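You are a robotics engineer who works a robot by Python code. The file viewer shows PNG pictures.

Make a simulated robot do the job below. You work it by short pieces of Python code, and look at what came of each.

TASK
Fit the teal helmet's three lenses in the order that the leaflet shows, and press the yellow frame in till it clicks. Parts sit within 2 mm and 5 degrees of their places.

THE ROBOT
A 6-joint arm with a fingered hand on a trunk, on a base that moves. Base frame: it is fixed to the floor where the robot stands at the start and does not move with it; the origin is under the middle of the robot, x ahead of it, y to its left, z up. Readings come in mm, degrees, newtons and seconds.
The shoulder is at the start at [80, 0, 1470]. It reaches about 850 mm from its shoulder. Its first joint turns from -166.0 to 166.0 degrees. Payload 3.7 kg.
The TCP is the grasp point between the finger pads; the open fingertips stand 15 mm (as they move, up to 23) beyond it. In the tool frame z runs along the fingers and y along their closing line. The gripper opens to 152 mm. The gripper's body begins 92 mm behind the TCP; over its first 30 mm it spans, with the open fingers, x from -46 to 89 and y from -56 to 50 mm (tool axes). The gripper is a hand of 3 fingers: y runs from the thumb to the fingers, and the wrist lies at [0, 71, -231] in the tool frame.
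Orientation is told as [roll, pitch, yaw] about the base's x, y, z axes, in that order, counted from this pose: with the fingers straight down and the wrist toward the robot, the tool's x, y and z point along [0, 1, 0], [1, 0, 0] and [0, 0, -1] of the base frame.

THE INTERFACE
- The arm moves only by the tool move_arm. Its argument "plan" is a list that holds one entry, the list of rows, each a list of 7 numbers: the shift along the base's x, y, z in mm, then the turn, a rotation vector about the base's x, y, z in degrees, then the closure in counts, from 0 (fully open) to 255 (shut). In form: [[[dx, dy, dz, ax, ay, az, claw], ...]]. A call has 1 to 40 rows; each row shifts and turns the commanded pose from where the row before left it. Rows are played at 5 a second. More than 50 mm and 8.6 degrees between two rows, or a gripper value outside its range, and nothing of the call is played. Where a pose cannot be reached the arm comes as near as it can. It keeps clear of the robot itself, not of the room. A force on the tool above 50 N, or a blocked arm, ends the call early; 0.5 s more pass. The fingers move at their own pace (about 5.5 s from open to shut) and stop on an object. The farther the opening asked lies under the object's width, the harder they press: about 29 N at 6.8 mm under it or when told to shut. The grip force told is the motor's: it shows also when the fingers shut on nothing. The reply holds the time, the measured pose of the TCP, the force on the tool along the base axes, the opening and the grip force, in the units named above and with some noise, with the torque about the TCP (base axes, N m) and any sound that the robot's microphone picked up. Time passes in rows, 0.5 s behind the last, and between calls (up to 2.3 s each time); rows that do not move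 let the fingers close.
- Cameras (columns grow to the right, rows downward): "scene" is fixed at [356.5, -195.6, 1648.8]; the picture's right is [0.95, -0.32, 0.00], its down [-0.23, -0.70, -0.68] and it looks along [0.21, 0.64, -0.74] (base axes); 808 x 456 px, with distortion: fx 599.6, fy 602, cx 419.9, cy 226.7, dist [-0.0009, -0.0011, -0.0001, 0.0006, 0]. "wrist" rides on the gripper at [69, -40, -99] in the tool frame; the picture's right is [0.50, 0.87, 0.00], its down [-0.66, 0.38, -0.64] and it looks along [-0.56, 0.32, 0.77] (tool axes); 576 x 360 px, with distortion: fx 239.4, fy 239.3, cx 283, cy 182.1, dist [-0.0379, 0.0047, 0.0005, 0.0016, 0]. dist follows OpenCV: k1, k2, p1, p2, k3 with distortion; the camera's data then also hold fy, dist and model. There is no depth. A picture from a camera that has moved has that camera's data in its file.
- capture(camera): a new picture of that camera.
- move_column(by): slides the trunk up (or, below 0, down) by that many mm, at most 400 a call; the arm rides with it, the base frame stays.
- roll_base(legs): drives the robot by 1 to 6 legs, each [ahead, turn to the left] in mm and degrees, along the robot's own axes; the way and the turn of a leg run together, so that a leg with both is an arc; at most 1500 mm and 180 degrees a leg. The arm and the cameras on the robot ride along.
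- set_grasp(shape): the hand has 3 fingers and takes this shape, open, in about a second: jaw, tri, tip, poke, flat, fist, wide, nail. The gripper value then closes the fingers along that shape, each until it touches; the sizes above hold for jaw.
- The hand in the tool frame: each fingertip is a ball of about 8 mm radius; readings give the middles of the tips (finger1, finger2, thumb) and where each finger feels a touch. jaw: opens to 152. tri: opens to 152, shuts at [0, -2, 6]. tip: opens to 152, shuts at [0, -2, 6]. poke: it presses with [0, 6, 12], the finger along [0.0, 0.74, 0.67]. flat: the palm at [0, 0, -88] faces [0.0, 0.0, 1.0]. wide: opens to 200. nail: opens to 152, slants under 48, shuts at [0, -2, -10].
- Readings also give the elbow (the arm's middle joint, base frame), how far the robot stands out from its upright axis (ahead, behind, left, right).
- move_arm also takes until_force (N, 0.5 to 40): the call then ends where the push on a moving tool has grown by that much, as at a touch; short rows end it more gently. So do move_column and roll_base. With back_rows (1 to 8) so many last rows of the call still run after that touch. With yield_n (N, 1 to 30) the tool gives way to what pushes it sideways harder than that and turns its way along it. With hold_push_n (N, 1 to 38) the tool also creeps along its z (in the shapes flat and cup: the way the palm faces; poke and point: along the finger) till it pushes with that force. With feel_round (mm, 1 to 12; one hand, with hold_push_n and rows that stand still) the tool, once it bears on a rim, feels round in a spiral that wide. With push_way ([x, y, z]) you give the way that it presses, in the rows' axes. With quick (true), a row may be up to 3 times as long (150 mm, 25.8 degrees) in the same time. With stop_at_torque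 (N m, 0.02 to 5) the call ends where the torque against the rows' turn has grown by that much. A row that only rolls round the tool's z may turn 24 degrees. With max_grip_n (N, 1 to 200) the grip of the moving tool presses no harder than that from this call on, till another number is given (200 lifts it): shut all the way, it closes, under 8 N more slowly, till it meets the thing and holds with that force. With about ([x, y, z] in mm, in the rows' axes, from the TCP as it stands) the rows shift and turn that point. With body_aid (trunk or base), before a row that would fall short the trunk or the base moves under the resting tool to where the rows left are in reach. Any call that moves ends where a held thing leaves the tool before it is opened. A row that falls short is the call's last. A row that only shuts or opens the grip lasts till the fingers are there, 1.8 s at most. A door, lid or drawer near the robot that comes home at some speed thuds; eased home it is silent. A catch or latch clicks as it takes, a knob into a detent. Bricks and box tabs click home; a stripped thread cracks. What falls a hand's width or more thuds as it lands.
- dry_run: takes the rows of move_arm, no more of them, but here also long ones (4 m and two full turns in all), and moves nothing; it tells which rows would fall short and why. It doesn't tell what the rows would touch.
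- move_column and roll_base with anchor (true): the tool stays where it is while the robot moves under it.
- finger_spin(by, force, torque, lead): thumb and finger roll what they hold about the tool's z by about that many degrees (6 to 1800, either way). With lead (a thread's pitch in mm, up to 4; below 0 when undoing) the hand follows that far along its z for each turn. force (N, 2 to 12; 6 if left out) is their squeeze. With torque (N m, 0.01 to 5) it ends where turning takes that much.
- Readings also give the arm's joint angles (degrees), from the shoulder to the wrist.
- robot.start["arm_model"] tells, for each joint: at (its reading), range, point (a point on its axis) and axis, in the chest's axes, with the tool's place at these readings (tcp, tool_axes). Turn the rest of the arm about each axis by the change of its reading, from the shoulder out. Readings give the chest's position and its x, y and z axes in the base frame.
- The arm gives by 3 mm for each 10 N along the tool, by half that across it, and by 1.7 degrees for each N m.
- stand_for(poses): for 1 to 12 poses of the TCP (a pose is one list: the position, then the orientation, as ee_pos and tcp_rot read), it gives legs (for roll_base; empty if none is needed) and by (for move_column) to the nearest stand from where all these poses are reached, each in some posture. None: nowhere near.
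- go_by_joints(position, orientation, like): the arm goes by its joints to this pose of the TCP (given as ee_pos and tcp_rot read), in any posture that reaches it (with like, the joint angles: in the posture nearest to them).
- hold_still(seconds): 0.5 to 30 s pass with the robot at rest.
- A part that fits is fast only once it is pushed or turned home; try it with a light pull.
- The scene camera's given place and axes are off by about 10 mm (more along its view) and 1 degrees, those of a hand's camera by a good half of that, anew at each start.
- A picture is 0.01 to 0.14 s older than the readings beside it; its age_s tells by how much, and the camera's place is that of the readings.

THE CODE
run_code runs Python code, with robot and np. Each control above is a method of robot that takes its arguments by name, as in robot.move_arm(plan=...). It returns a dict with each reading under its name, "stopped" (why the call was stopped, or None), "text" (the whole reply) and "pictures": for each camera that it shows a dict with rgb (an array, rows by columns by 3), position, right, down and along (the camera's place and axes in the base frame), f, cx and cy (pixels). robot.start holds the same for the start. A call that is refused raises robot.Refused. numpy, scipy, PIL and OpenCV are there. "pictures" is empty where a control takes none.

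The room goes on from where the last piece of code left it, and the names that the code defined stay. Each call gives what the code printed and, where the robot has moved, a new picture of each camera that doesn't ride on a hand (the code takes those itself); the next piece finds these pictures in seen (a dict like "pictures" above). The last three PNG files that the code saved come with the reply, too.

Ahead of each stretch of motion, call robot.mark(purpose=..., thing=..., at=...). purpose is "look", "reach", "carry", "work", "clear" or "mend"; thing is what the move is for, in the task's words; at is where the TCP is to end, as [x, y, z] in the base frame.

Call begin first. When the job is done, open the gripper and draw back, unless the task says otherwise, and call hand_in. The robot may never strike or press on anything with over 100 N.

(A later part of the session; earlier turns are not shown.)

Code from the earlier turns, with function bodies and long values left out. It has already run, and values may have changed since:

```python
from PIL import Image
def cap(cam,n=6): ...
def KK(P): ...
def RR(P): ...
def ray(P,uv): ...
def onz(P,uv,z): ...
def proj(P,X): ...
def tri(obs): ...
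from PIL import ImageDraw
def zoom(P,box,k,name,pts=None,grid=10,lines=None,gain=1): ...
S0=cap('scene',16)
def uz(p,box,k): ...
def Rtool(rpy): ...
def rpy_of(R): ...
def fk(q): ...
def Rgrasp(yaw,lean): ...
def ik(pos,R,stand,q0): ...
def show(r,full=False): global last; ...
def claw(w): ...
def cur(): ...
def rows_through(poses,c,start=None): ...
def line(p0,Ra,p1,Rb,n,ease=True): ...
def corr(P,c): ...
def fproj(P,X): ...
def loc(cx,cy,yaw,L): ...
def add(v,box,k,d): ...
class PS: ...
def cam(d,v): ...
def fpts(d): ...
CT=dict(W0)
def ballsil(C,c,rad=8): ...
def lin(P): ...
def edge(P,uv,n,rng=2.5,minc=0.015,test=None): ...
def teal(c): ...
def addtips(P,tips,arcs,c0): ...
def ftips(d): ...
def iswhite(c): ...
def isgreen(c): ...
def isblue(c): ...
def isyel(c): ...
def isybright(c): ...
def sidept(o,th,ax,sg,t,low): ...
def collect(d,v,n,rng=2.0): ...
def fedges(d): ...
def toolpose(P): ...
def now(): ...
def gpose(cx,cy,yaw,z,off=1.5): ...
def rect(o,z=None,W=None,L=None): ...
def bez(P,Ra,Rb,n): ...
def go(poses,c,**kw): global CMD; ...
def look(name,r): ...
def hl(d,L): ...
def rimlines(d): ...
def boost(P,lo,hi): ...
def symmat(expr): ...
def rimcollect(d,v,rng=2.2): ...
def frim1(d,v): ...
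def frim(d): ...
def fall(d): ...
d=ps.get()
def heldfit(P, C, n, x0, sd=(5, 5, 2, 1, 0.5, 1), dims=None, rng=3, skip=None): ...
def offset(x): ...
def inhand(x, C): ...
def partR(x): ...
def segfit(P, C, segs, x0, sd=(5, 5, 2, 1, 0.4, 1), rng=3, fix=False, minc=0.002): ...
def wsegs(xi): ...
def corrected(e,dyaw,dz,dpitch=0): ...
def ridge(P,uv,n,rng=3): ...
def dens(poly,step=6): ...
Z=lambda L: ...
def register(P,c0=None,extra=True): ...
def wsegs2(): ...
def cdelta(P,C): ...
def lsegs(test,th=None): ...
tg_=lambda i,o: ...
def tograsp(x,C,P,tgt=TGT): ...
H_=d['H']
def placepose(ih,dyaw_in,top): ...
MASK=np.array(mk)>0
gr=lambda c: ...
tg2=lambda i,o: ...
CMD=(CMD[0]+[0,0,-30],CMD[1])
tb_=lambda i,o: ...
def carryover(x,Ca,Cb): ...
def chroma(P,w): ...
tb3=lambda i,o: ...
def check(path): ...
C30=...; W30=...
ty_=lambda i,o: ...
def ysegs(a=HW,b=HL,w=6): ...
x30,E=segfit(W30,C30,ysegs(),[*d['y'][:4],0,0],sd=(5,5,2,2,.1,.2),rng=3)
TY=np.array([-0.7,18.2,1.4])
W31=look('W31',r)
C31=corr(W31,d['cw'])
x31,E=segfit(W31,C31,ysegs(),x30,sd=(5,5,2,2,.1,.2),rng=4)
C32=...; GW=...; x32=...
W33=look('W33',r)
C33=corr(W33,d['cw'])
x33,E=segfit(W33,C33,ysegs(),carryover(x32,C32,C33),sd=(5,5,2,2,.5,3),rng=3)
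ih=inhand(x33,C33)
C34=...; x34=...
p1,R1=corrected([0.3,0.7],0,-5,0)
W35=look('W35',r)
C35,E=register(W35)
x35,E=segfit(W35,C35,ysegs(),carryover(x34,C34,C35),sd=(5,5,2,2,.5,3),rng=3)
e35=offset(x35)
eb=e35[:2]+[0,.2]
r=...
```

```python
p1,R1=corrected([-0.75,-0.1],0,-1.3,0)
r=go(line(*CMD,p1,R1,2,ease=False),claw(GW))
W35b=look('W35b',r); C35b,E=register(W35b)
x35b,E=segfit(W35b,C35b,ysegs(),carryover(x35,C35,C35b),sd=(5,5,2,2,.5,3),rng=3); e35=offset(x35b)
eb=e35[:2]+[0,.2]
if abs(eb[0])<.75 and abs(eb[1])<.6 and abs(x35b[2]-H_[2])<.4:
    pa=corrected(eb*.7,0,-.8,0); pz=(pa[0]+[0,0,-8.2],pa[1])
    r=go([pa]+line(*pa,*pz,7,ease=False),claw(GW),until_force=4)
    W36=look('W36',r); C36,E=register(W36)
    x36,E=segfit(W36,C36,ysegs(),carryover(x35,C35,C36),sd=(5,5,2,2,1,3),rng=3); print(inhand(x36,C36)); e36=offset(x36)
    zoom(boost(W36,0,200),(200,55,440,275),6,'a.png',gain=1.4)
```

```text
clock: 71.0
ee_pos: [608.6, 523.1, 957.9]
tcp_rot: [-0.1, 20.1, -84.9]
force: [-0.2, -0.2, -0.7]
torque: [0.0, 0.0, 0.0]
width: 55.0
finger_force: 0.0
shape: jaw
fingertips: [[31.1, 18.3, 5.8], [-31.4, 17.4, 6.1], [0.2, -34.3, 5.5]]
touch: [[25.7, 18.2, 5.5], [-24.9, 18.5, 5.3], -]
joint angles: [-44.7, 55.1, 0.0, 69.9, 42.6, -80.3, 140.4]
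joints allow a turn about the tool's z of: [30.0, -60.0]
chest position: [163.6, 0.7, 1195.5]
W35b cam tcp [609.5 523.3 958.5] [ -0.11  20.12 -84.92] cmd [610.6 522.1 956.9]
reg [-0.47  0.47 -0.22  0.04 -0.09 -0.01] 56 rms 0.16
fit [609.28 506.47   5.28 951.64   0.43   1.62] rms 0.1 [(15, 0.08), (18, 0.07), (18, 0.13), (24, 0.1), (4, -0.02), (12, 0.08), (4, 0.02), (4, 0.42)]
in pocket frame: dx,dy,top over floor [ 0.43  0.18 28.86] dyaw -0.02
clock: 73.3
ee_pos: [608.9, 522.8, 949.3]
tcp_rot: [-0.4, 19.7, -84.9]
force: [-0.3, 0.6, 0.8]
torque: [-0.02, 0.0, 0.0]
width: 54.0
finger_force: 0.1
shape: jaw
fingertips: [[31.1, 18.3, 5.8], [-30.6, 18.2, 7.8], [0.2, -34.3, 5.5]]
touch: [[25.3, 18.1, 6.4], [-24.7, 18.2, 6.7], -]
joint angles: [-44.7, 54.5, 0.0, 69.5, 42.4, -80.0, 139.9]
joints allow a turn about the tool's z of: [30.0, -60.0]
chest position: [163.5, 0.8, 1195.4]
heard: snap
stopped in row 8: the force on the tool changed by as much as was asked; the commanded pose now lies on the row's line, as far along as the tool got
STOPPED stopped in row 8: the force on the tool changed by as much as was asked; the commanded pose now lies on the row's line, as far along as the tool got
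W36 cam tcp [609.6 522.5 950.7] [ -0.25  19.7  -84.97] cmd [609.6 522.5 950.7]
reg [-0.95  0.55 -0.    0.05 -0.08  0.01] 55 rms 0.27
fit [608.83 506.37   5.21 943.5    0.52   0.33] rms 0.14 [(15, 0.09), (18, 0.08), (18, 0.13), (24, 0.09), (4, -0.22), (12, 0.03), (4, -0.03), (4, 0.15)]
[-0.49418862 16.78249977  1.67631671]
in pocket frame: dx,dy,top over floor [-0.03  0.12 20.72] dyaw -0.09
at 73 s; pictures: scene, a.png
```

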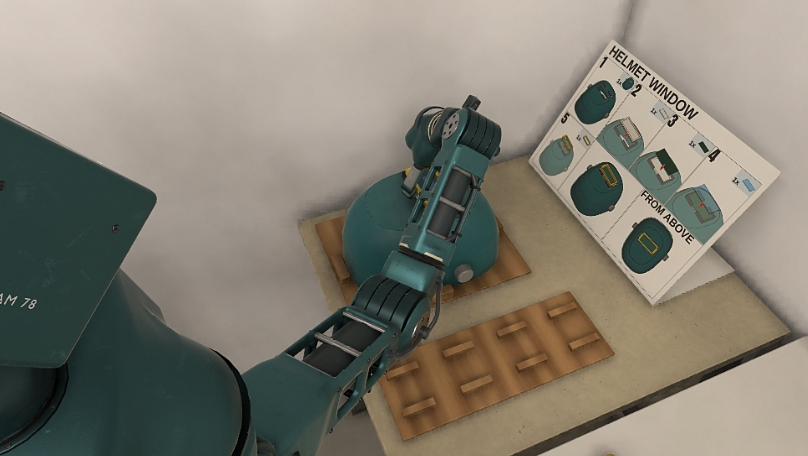

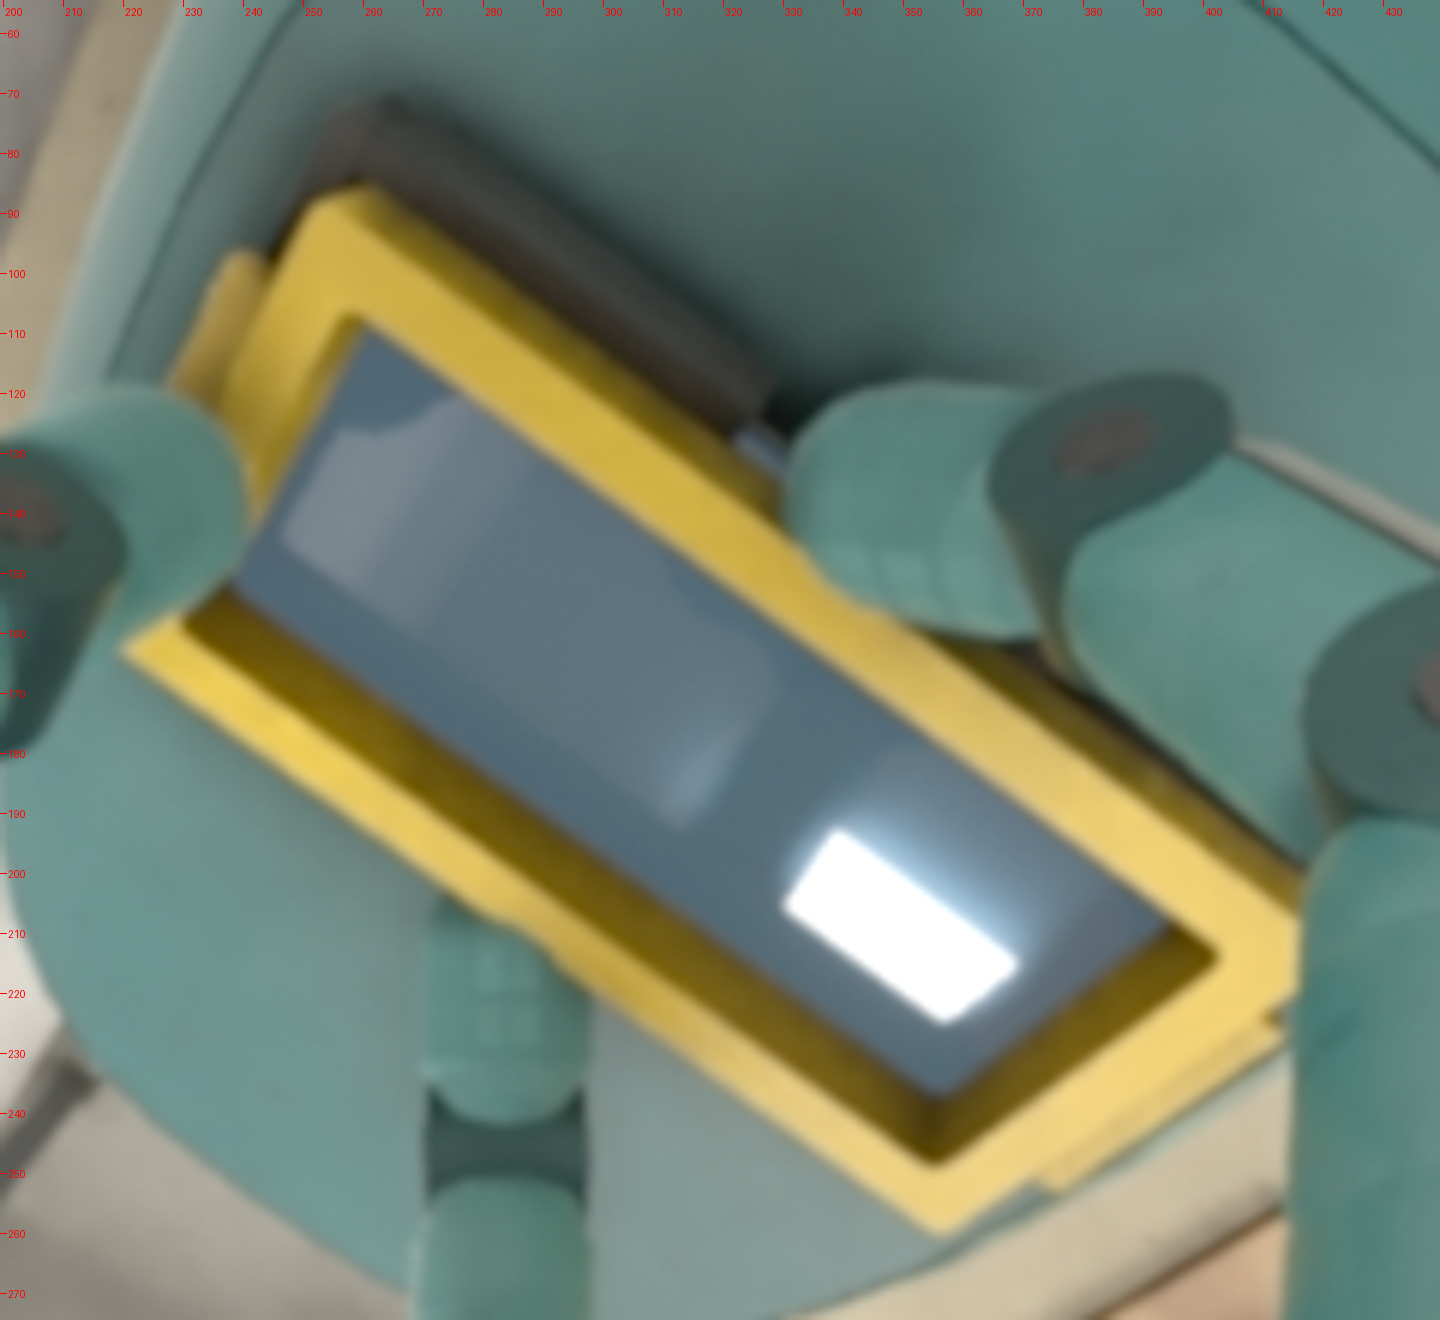

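```python
robot.mark(purpose='work',thing='yellow frame',at=(CMD[0]+[0,0,-2.5]).tolist())
base=CMD
r=go([(base[0]+[0,0,z],base[1]) for z in (-.8,-1.6,-2.4,-3,-3,-3)],claw(GW),until_force=9)
W37=look('W37',r); C37,E=register(W37)
x37,E=segfit(W37,C37,ysegs(),x36,sd=(5,5,2,2,1,3),rng=3); print(inhand(x37,C37)); offset(x37)
r=go([(base[0]+[0,0,z],base[1]) for z in (-.5,.5,1.2,1.8,2.2,2.2,2.2)],claw(GW))
W38=look('W38',r); C38,E=register(W38)
x38,E=segfit(W38,C38,ysegs(),x36,sd=(5,5,2,2,1,3),rng=3); print(inhand(x38,C38)); offset(x38)
```

```text
clock: 74.7
ee_pos: [608.9, 522.4, 949.0]
tcp_rot: [0.0, 19.8, -85.0]
force: [2.1, 2.0, 3.1]
mean force: [0.85, 2.33, 3.24]
torque: [-0.04, -0.06, 0.02]
width: 54.8
finger_force: 0.0
shape: jaw
fingertips: [[31.1, 18.3, 5.8], [-31.2, 18.3, 6.0], [0.2, -34.3, 5.5]]
touch: [[26.6, 18.1, 5.6], [-24.8, 18.0, 6.6], -]
joint angles: [-44.8, 54.3, 0.0, 69.7, 42.5, -79.8, 139.7]
joints allow a turn about the tool's z of: [30.0, -60.0]
chest position: [163.3, 0.7, 1195.5]
W37 cam tcp [608.6 522.3 950.3] [ -0.01  19.76 -84.82] cmd [609.6 522.5 947.7]
reg [-0.18 -0.26 -0.16  0.05  0.02 -0.01] 55 rms 0.22
fit [608.84 506.38   5.23 943.59   0.49   0.3 ] rms 0.07 [(15, 0.1), (18, 0.08), (18, 0.14), (24, 0.09), (3, 0.03), (12, 0.04), (4, 0.04), (4, 0.16)]
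[-0.40732664 16.46186126  0.82680023]
in pocket frame: dx,dy,top over floor [-0.02  0.13 20.81] dyaw -0.07
clock: 76.4
ee_pos: [609.4, 523.4, 950.3]
tcp_rot: [-0.4, 19.8, -84.8]
force: [-0.2, -0.4, -4.7]
mean force: [-0.08, 0.18, -4.18]
torque: [0.05, 0.0, 0.0]
width: 54.7
finger_force: 0.1
shape: jaw
fingertips: [[31.1, 18.3, 5.8], [-31.2, 18.3, 6.0], [0.2, -34.3, 5.5]]
touch: [[24.9, 18.4, 5.9], [-26.4, 17.9, 5.7], -]
joint angles: [-44.8, 54.7, 0.0, 69.3, 42.5, -79.9, 139.9]
joints allow a turn about the tool's z of: [30.0, -60.0]
chest position: [164.4, 0.1, 1196.0]
W38 cam tcp [608.6 523.4 953.3] [ -0.34  19.7  -84.93] cmd [609.6 522.5 952.9]
reg [ 1.42 -1.04  1.28  0.04  0.15 -0.33] 55 rms 0.36
fit [608.8  506.5    5.29 943.59   0.43   0.12] rms 0.07 [(15, 0.1), (18, 0.09), (18, 0.13), (24, 0.1), (4, -0.02), (12, 0.03), (4, -0.0), (4, 0.15)]
[-0.80449178 16.98488811  1.77037309]
in pocket frame: dx,dy,top over floor [-0.05  0.26 20.81] dyaw -0.01
at 76 s; pictures: scene
```

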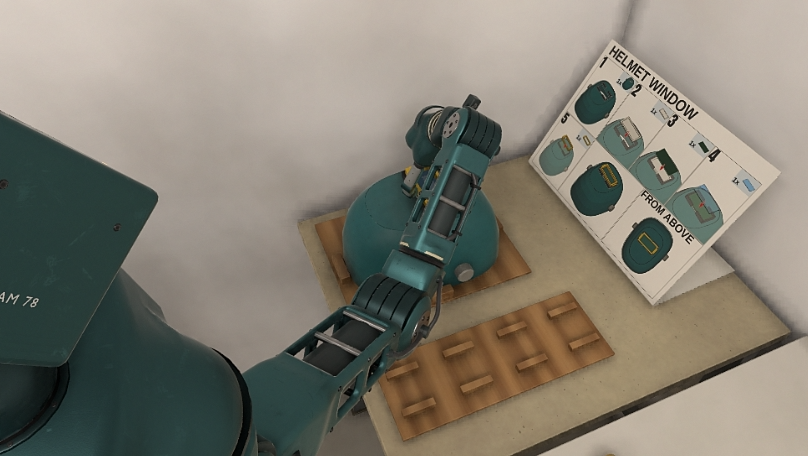

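```python
pend=np.array([560,330,1030.])
robot.mark(purpose='clear',thing='yellow frame',at=pend.tolist())
r=go([(base[0]+[0,0,z],base[1]) for z in (.8,0,0,0,0,0)],[claw(GW)]*3+[claw(76)]*3)
W39=look('W39',r); C39,E=register(W39)
x39,E=segfit(W39,C39,ysegs(),x36,sd=(5,5,2,2,1,3),rng=3); offset(x39)
zoom(boost(W39,0,160),(200,55,440,275),6,'a.png',gain=1.5)
L=[fproj(C39,hl(d,[(25.4,-14,z),(25.4,14,z)])) for z in (0,7.4,20.8)]
zoom(boost(W39,0,130),(305,110,375,175),16,'b.png',gain=1.5,lines=L)
up=[(CMD[0]+[0,0.3,6],CMD[1]),(CMD[0]+[0,0.5,20],CMD[1])]
path=up+bez([up[-1][0],up[-1][0]+[0,0,45],pend+[15,70,0],pend],CMD[1],CMD[1],10); print(check(path))
```

```text
clock: 78.7
ee_pos: [608.1, 523.2, 950.3]
tcp_rot: [-0.4, 19.8, -84.8]
force: [-0.2, -0.2, -0.3]
mean force: [0.03, 0.15, -1.54]
torque: [0.01, 0.0, 0.0]
width: 75.4
finger_force: 0.1
shape: jaw
fingertips: [[40.2, 23.3, 5.7], [-40.5, 23.1, 6.3], [0.7, -45.3, 6.5]]
joint angles: [-44.9, 54.6, 0.0, 69.4, 42.4, -79.9, 140.0]
joints allow a turn about the tool's z of: [30.0, -60.0]
chest position: [165.1, -0.1, 1195.3]
W39 cam tcp [607.8 523.5 952.8] [ -0.28  19.67 -84.87] cmd [609.6 522.5 950.7]
reg [ 0.76 -0.8   0.27 -0.02  0.   -0.1 ] 54 rms 0.31
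fit [608.85 506.41   5.27 943.6    0.48   0.23] rms 0.06 [(15, 0.09), (17, 0.07), (18, 0.12), (23, 0.08), (4, 0.06), (12, 0.03), (4, 0.07), (4, 0.12)]
in pocket frame: dx,dy,top over floor [-0.01  0.16 20.82] dyaw -0.03
[ -45.   46.    0.   69.   42. -112.  140.] [-29.  57.   0. 117.  58. -80. 164.] lowest elbow [478. 133. 983.]
(np.True_, np.float64(982.9009863974666))
at 79 s; pictures: scene, a.png, b.png
```

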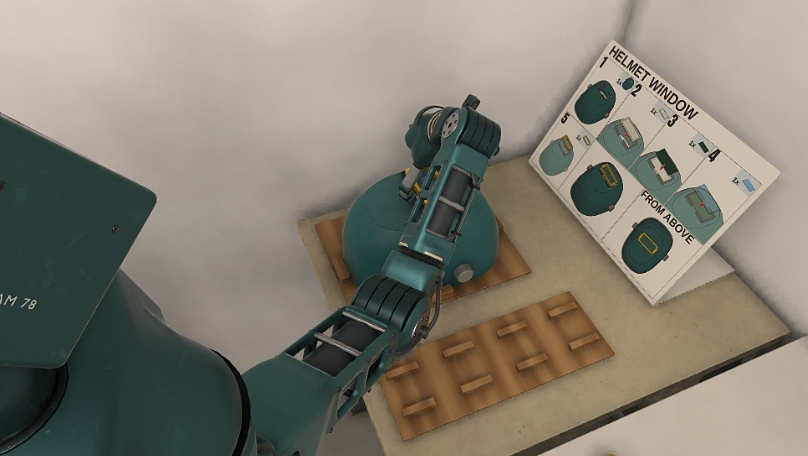

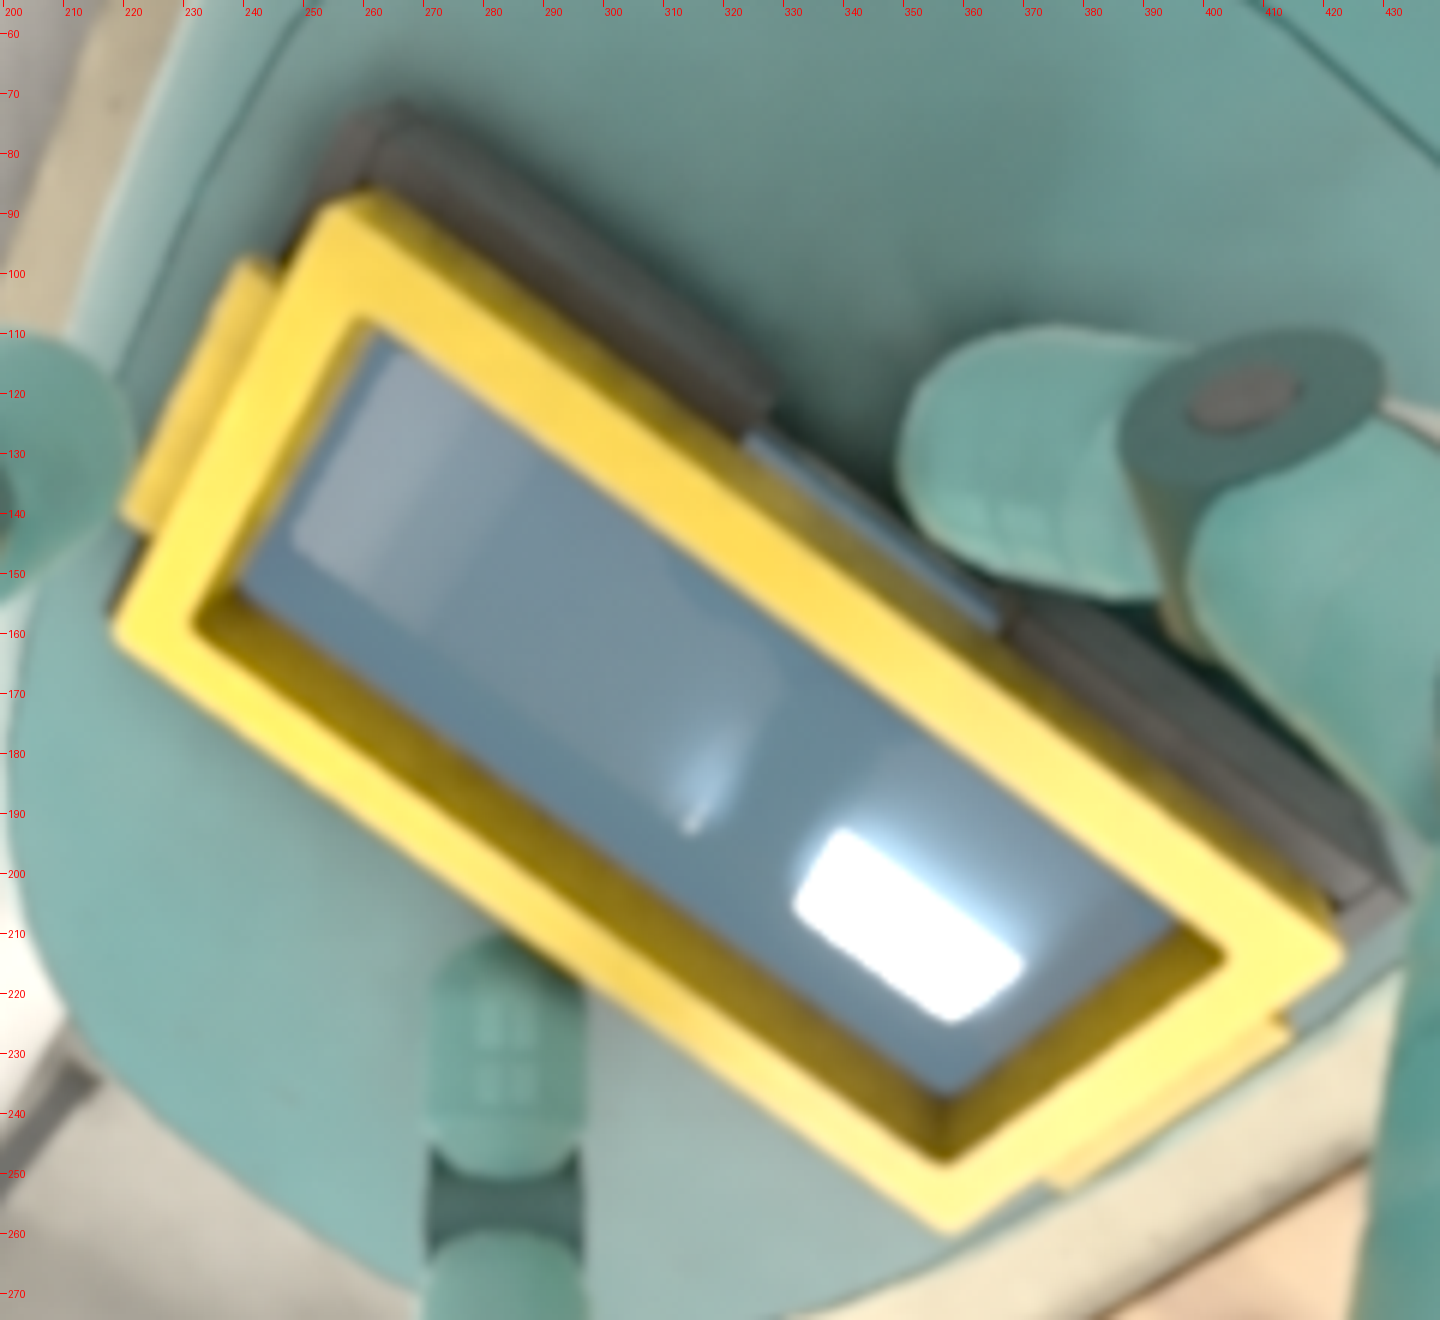

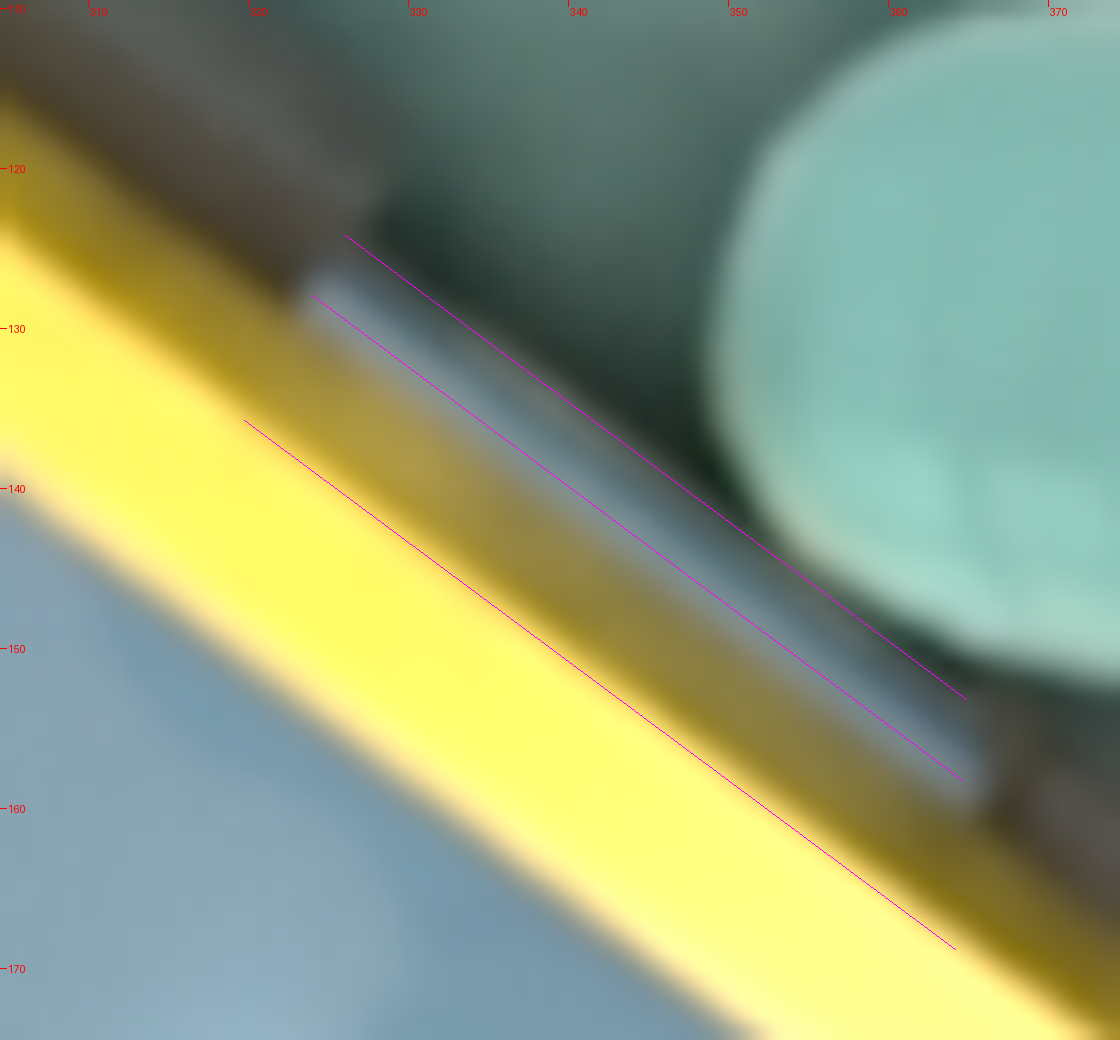

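```python
# far tab's outer top corners, from pictures on the board
o=d['y']
def tolocal(X): return loc(0,0,-o[2],[X[0]-o[0],X[1]-o[1],X[2]-o[3]])[0].round(1)
C30b=dict(C30); C30b['position']=C30['position']+(o[[0,1,3]]-x30[[0,1,3]])
for nm,obs in {'farR':[(C30b,uz((345,255),(200,50),6)),(cam(d,'S'),uz((357,122),(430,320),12)),(cam(d,'W3'),uz((294,683),(185,50),6)),(cam(d,'W1'),uz((850,255),(300,200),14))],
 'nearL':[(C30b,uz((1078,1121),(200,50),6)),(cam(d,'S'),uz((553,948),(430,320),12)),(cam(d,'W3'),uz((762,1166),(185,50),6))],
 'nearR':[(C30b,uz((1286,969),(200,50),6)),(cam(d,'S'),uz((765,860),(430,320),12)),(cam(d,'W3'),uz((853,1080),(185,50),6))]}.items():
    X,e=tri(obs); print(nm,tolocal(X),e)
S39=cap('scene',8)
a=np.abs(S39['f32']/S39['f32'][400:440,540:560].mean()-S0['f32']/S0['f32'][400:440,540:560].mean()).mean(2)
Image.fromarray(np.clip(a*600,0,255).astype(np.uint8)).crop((290,140,560,340)).resize((1080,800)).save('a.png')
```

```text
farR [14.4 60.1 -3.7] [array([-0.6, -0.2]), array([0. , 0.1]), array([-0.2, -0.9]), array([-0.5,  0.3])]
nearL [-15.4 -60.1  -4.6] [array([-0.2,  0.5]), array([0.2, 0.1]), array([-0.2, -0.3])]
nearR [ 14.4 -59.7  -3.8] [array([0.4, 0.7]), array([-0.3, -0.1]), array([ 0.3, -0.4])]
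at 79 s; pictures: a.png
```

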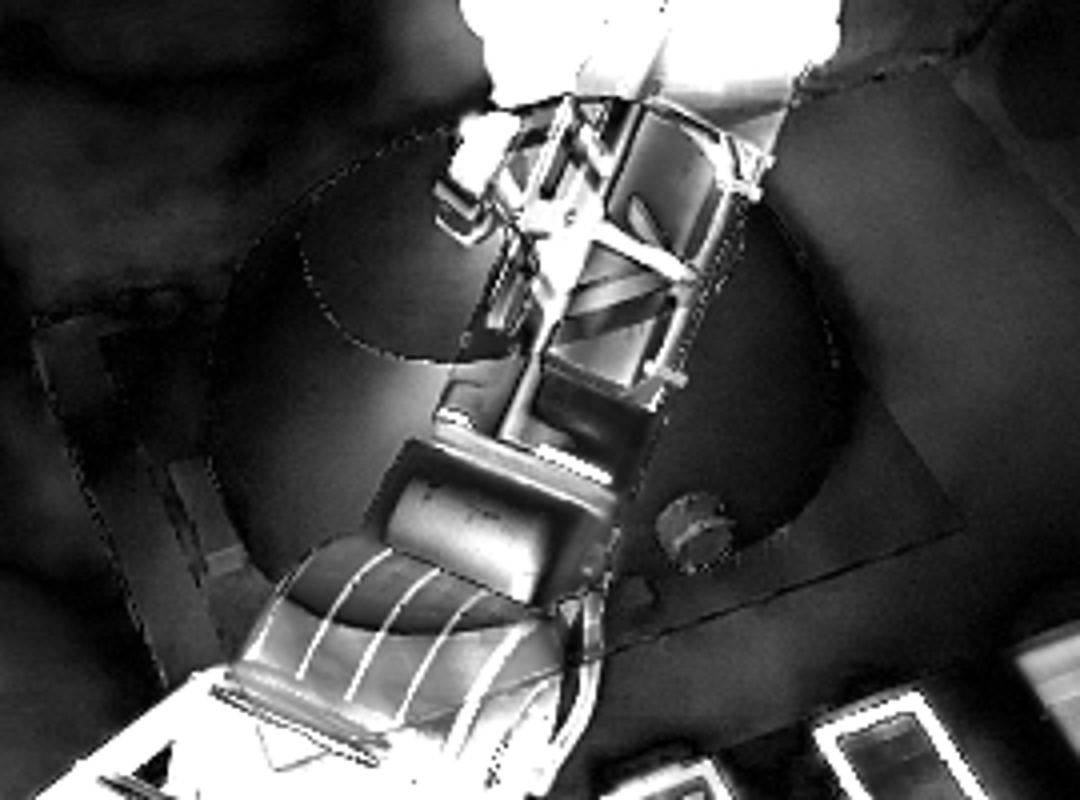

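```python
print(inhand(x39,C39))
cF=CMD[0]+CMD[1]@((inhand(x36,C36)+inhand(x39,C39))/2)
Rp=Rgrasp(5.1-90,12); PP=np.array([-.6,13.9,6]); phov=cF+[0,0,14.5]-Rp@PP
robot.mark(purpose='work',thing='yellow frame',at=(phov-[0,0,5]).tolist())
pu=CMD[0]+[0,0,18]
path=[(CMD[0]+[0,0,7],CMD[1]),(CMD[0]+[0,0,15],CMD[1]),(pu,CMD[1])]+line(pu,CMD[1],phov,Rp,6)+[(phov,Rp)]
r=go(path,[claw(76),claw(76),claw(70)]+[claw(39.5)]*7)
W40=look('W40',r); C40=corr(W40,d['cw']+d['W7'])
Mold=MASK; mk2=Image.new('L',(576,360),0); dr2=ImageDraw.Draw(mk2)
for c in r['fingertips']:
    u,v=fproj(corr(CT,d['cw']),c)[0]; dr2.ellipse([u-27,v-27,u+27,v+27],fill=1)
dr2.rectangle([264,196,304,300],fill=1); dr2.rectangle([392,150,576,360],fill=1); dr2.polygon([(345,120),(420,120),(420,215),(355,180)],fill=1); dr2.rectangle([100,120,240,182],fill=1)
MASK=np.array(mk2)>0
C40,E=register(W40)
x40,E=segfit(W40,C40,ysegs(),x39,sd=(5,5,2,2,.3,.5),rng=3); offset(x40); print(inhand(x40,C40))
zoom(W40,(180,55,440,275),5,'a.png',gain=1.3,pts=E[:,4:6])
```

```text
[-0.33194014 17.69794069  2.03424905]
clock: 80.8
ee_pos: [608.6, 519.5, 964.7]
tcp_rot: [0.2, 12.2, -84.8]
force: [0.4, 0.7, -0.3]
torque: [-0.02, 0.03, -0.02]
width: 39.6
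finger_force: 0.1
shape: jaw
fingertips: [[24.3, 13.7, 6.3], [-23.1, 13.7, 6.3], [0.1, -28.1, 6.1]]
joint angles: [-46.7, 60.1, 0.0, 64.5, 36.2, -85.0, 141.8]
joints allow a turn about the tool's z of: [30.0, -50.0]
chest position: [165.2, -0.0, 1195.2]
W40 cam tcp [610.4 519.5 964.4] [  0.16  12.2  -84.77] cmd [610.  519.3 966.4]
reg [-0.84  1.23 -0.2   0.02 -0.02 -0.02] 54 rms 0.14
fit [608.83 506.33   5.19 943.41   0.39   0.3 ] rms 0.05 [(10, 0.1), (9, 0.07), (10, 0.11), (9, 0.08), (4, 0.08), (10, 0.03), (4, 0.06), (4, 0.05)]
in pocket frame: dx,dy,top over floor [-0.04  0.09 20.63] dyaw -0.11
[-0.78801983 16.27800636 18.62948989]
at 81 s; pictures: scene, a.png
```

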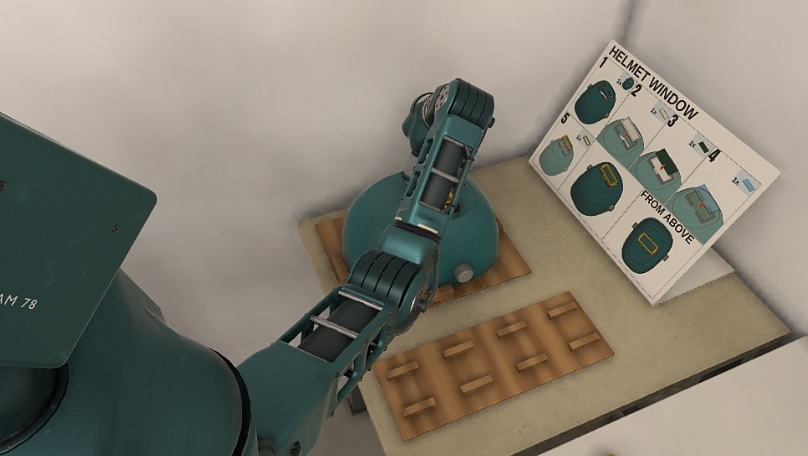

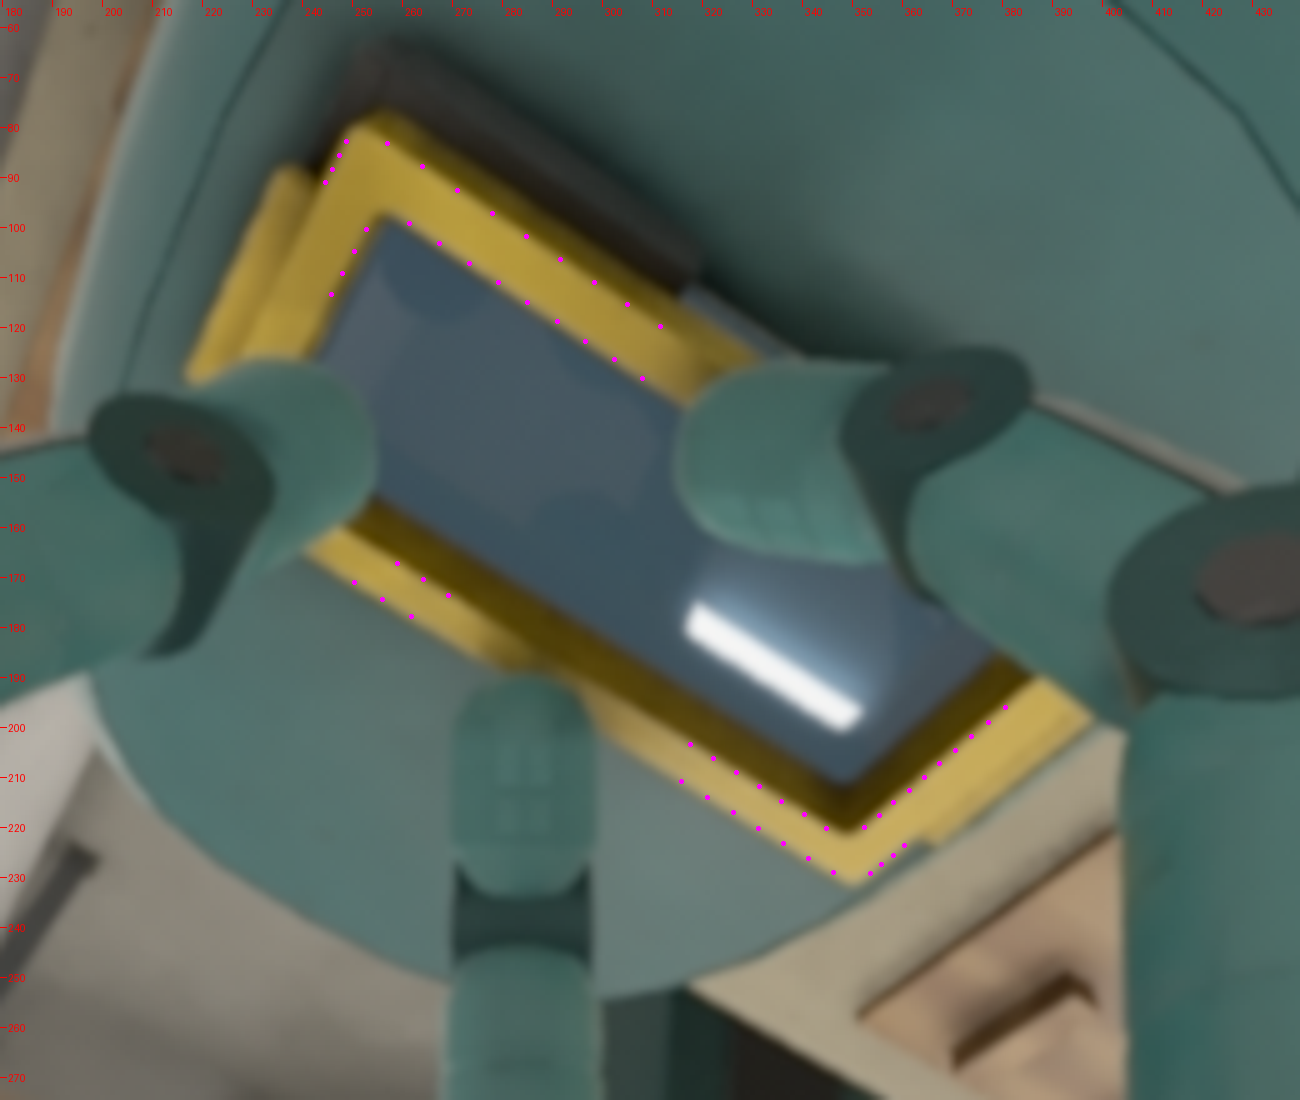

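```python
b0=CMD
r=go([(b0[0]+[0,0,-1.5*i],b0[1]) for i in range(1,13)],claw(39.5),until_force=20)
W41=look('W41',r); C41,E=register(W41)
x41,E=segfit(W41,C41,ysegs(),x39,sd=(5,5,2,2,.3,.5),rng=3); offset(x41); print(inhand(x41,C41))
zoom(W41,(180,55,440,275),5,'a.png',gain=1.3,pts=E[:,4:6])
```

```text
clock: 83.7
ee_pos: [608.9, 520.0, 961.5]
tcp_rot: [0.6, 12.4, -84.8]
force: [0.0, -0.1, 19.7]
torque: [-0.27, 0.03, 0.01]
width: 39.2
finger_force: 0.0
shape: jaw
fingertips: [[24.3, 13.7, 6.3], [-23.2, 13.5, 5.7], [0.1, -28.1, 6.1]]
touch: [[19.0, 16.9, 15.5], [-19.9, 17.6, 14.7], -]
joint angles: [-46.8, 59.7, 0.0, 63.9, 36.0, -83.9, 141.1]
joints allow a turn about the tool's z of: [30.0, -40.0]
chest position: [162.9, -2.0, 1194.8]
W41 cam tcp [609.  519.  962.4] [  0.65  12.45 -84.75] cmd [610.  519.3 948.4]
reg [-0.33 -0.19  0.05  0.02  0.03 -0.03] 55 rms 0.15
fit [608.85 506.25   5.18 943.48   0.35   0.39] rms 0.07 [(10, 0.1), (9, 0.08), (10, 0.12), (9, 0.11), (4, 0.05), (10, 0.03), (4, 0.05), (4, 0.06)]
in pocket frame: dx,dy,top over floor [-0.02  0.   20.7 ] dyaw -0.12
[-0.43442317 15.69973093 15.44828315]
at 84 s; pictures: scene, a.png
```

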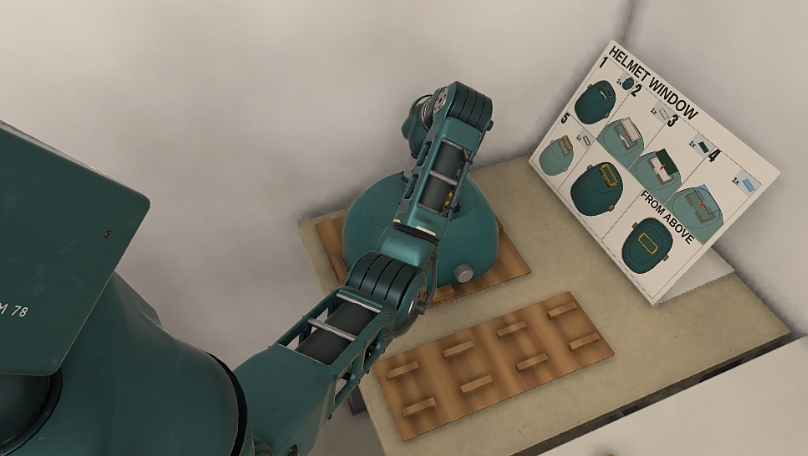

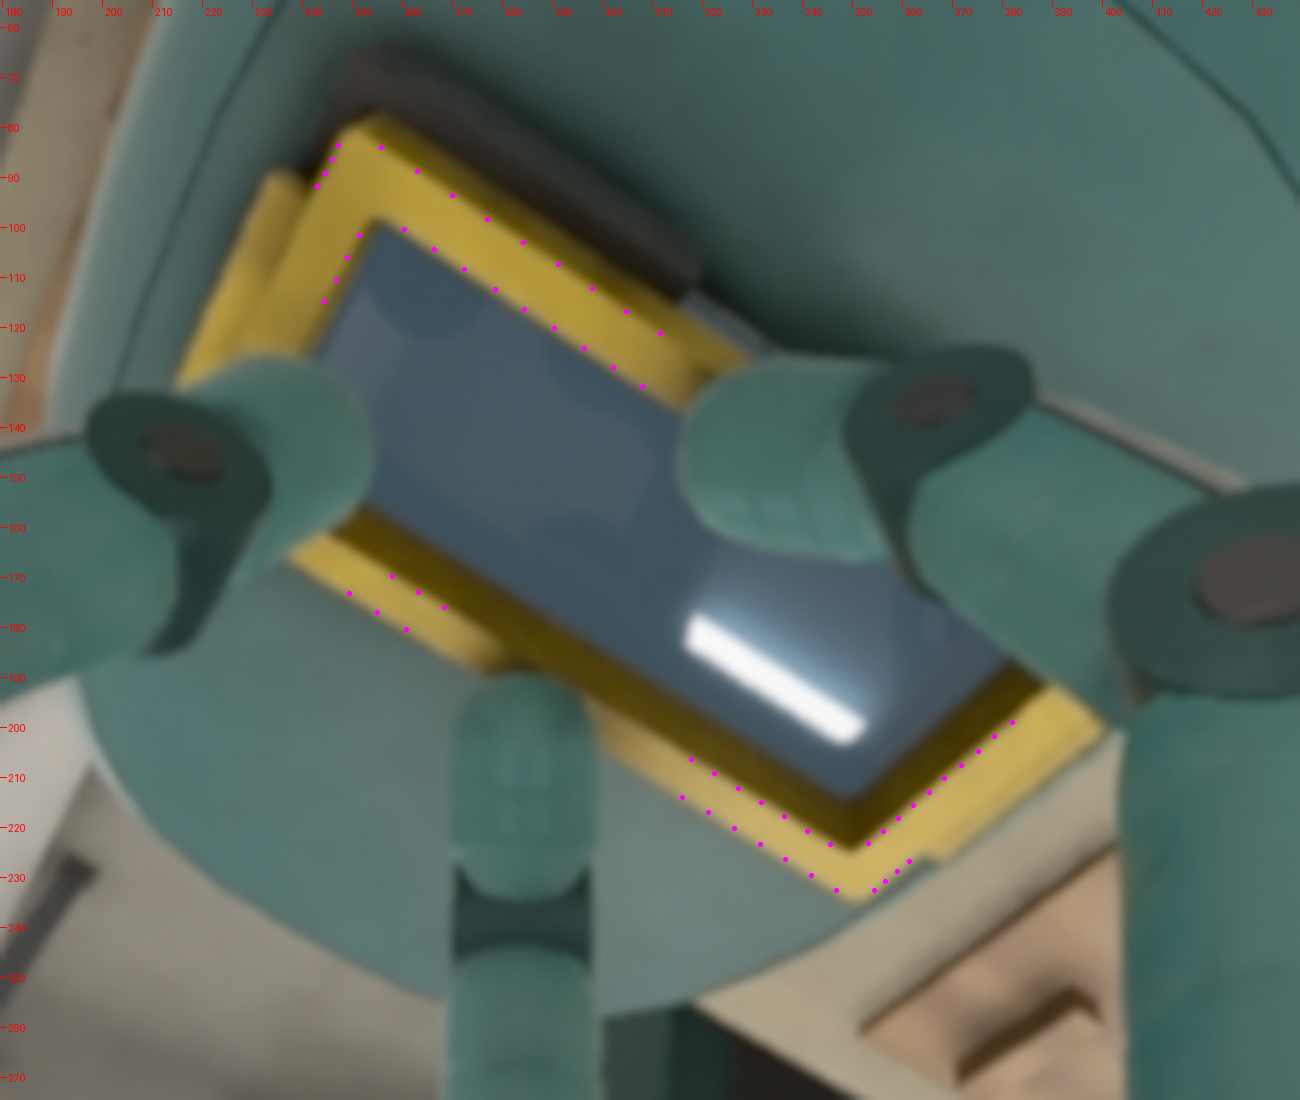

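```python
pend=np.array([680,300,1030.])
robot.mark(purpose='clear',thing='yellow frame',at=pend.tolist())
up=[(CMD[0]+[0,0,z],CMD[1]) for z in (7,16,28)]
path=up+bez([up[-1][0],up[-1][0]+[0,0,55],pend+[-20,70,0],pend],CMD[1],Rgrasp(-85,20),13)
ok,ez=check(path)
if ok:
    r=go(path+[path[-1]]*6,[claw(39.5)]*3+[0]*19)
    S9=cap('scene',10); zoom(S9,(385,145,480,235),12,'a.png',gain=1.3)
    Wl=cap('wrist',8); zoom(Wl,(0,0,576,360),2,'b.png',grid=0)
```

```text
[ -47.   55.    0.   63.   36. -107.  141.] [-19.  63.   0.  91.  62. -84. 146.] lowest elbow [ 526.   98. 1026.]
clock: 88.3
ee_pos: [679.2, 299.2, 1028.4]
tcp_rot: [0.0, 20.0, -84.5]
force: [-0.2, -0.8, 0.7]
mean force: [0.19, -0.01, -0.12]
torque: [-0.02, -0.02, 0.03]
width: 151.7
finger_force: 0.0
shape: jaw
fingertips: [[74.0, 41.9, 5.4], [-72.4, 41.7, 6.5], [-1.1, -85.4, 5.9]]
joint angles: [-18.8, 54.3, 0.0, 91.4, 61.7, -107.4, 144.9]
joints allow a turn about the tool's z of: [30.0, -20.0]
chest position: [165.2, 0.7, 1195.2]
at 88 s; pictures: scene, a.png, b.png
```

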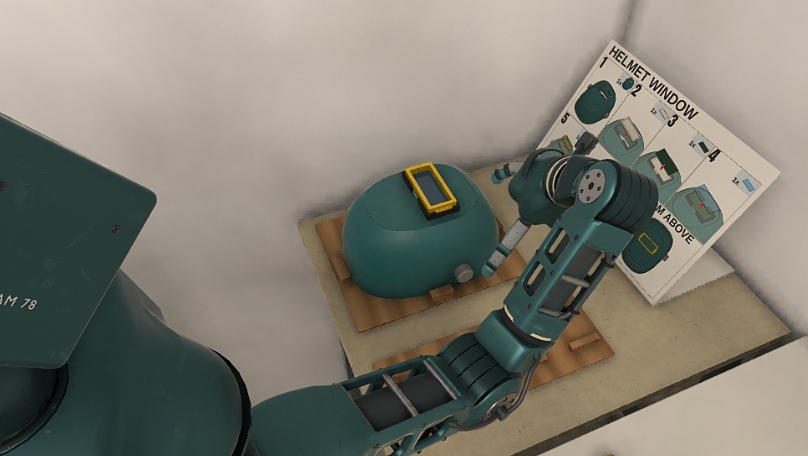

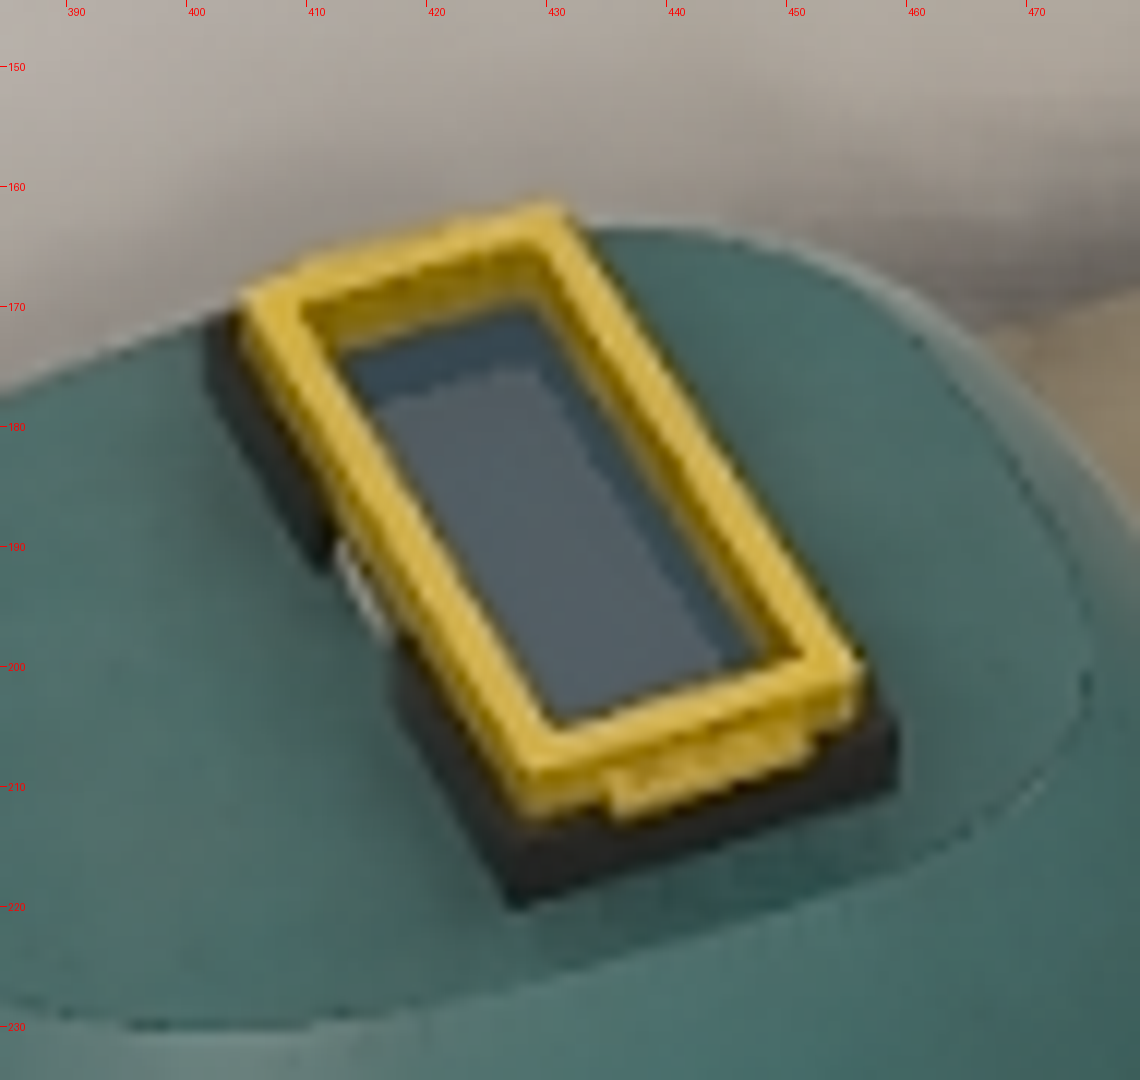

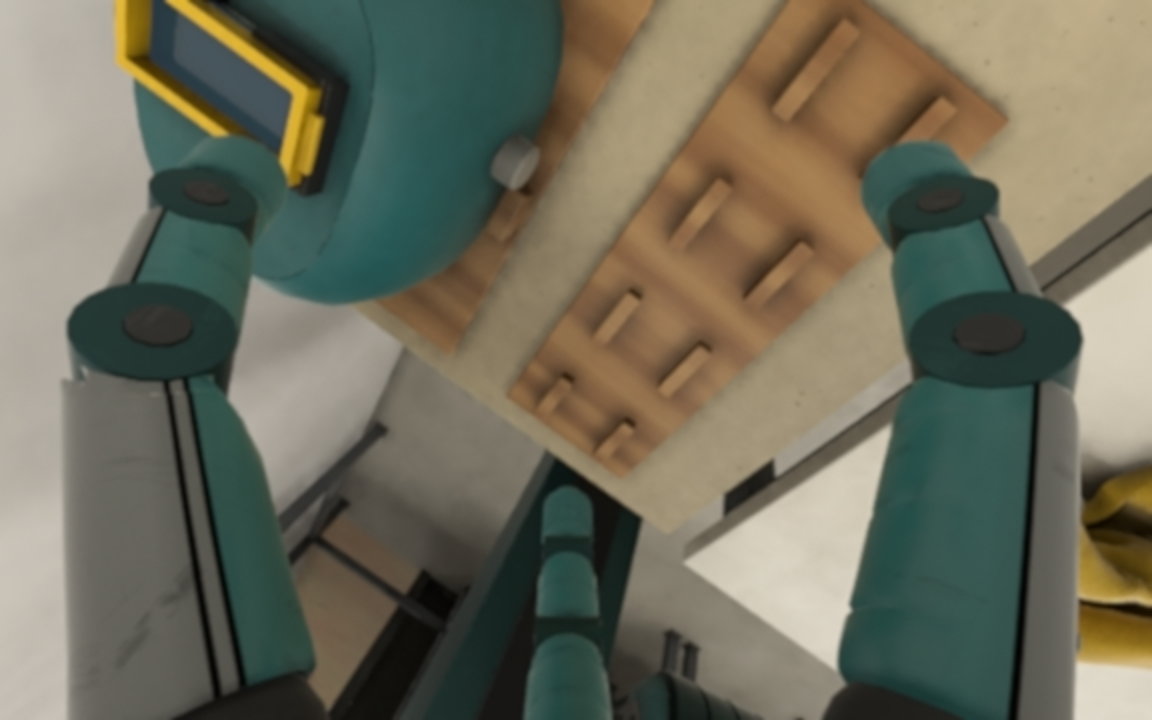

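Request:
hand_in()

```text
Handed in.
```

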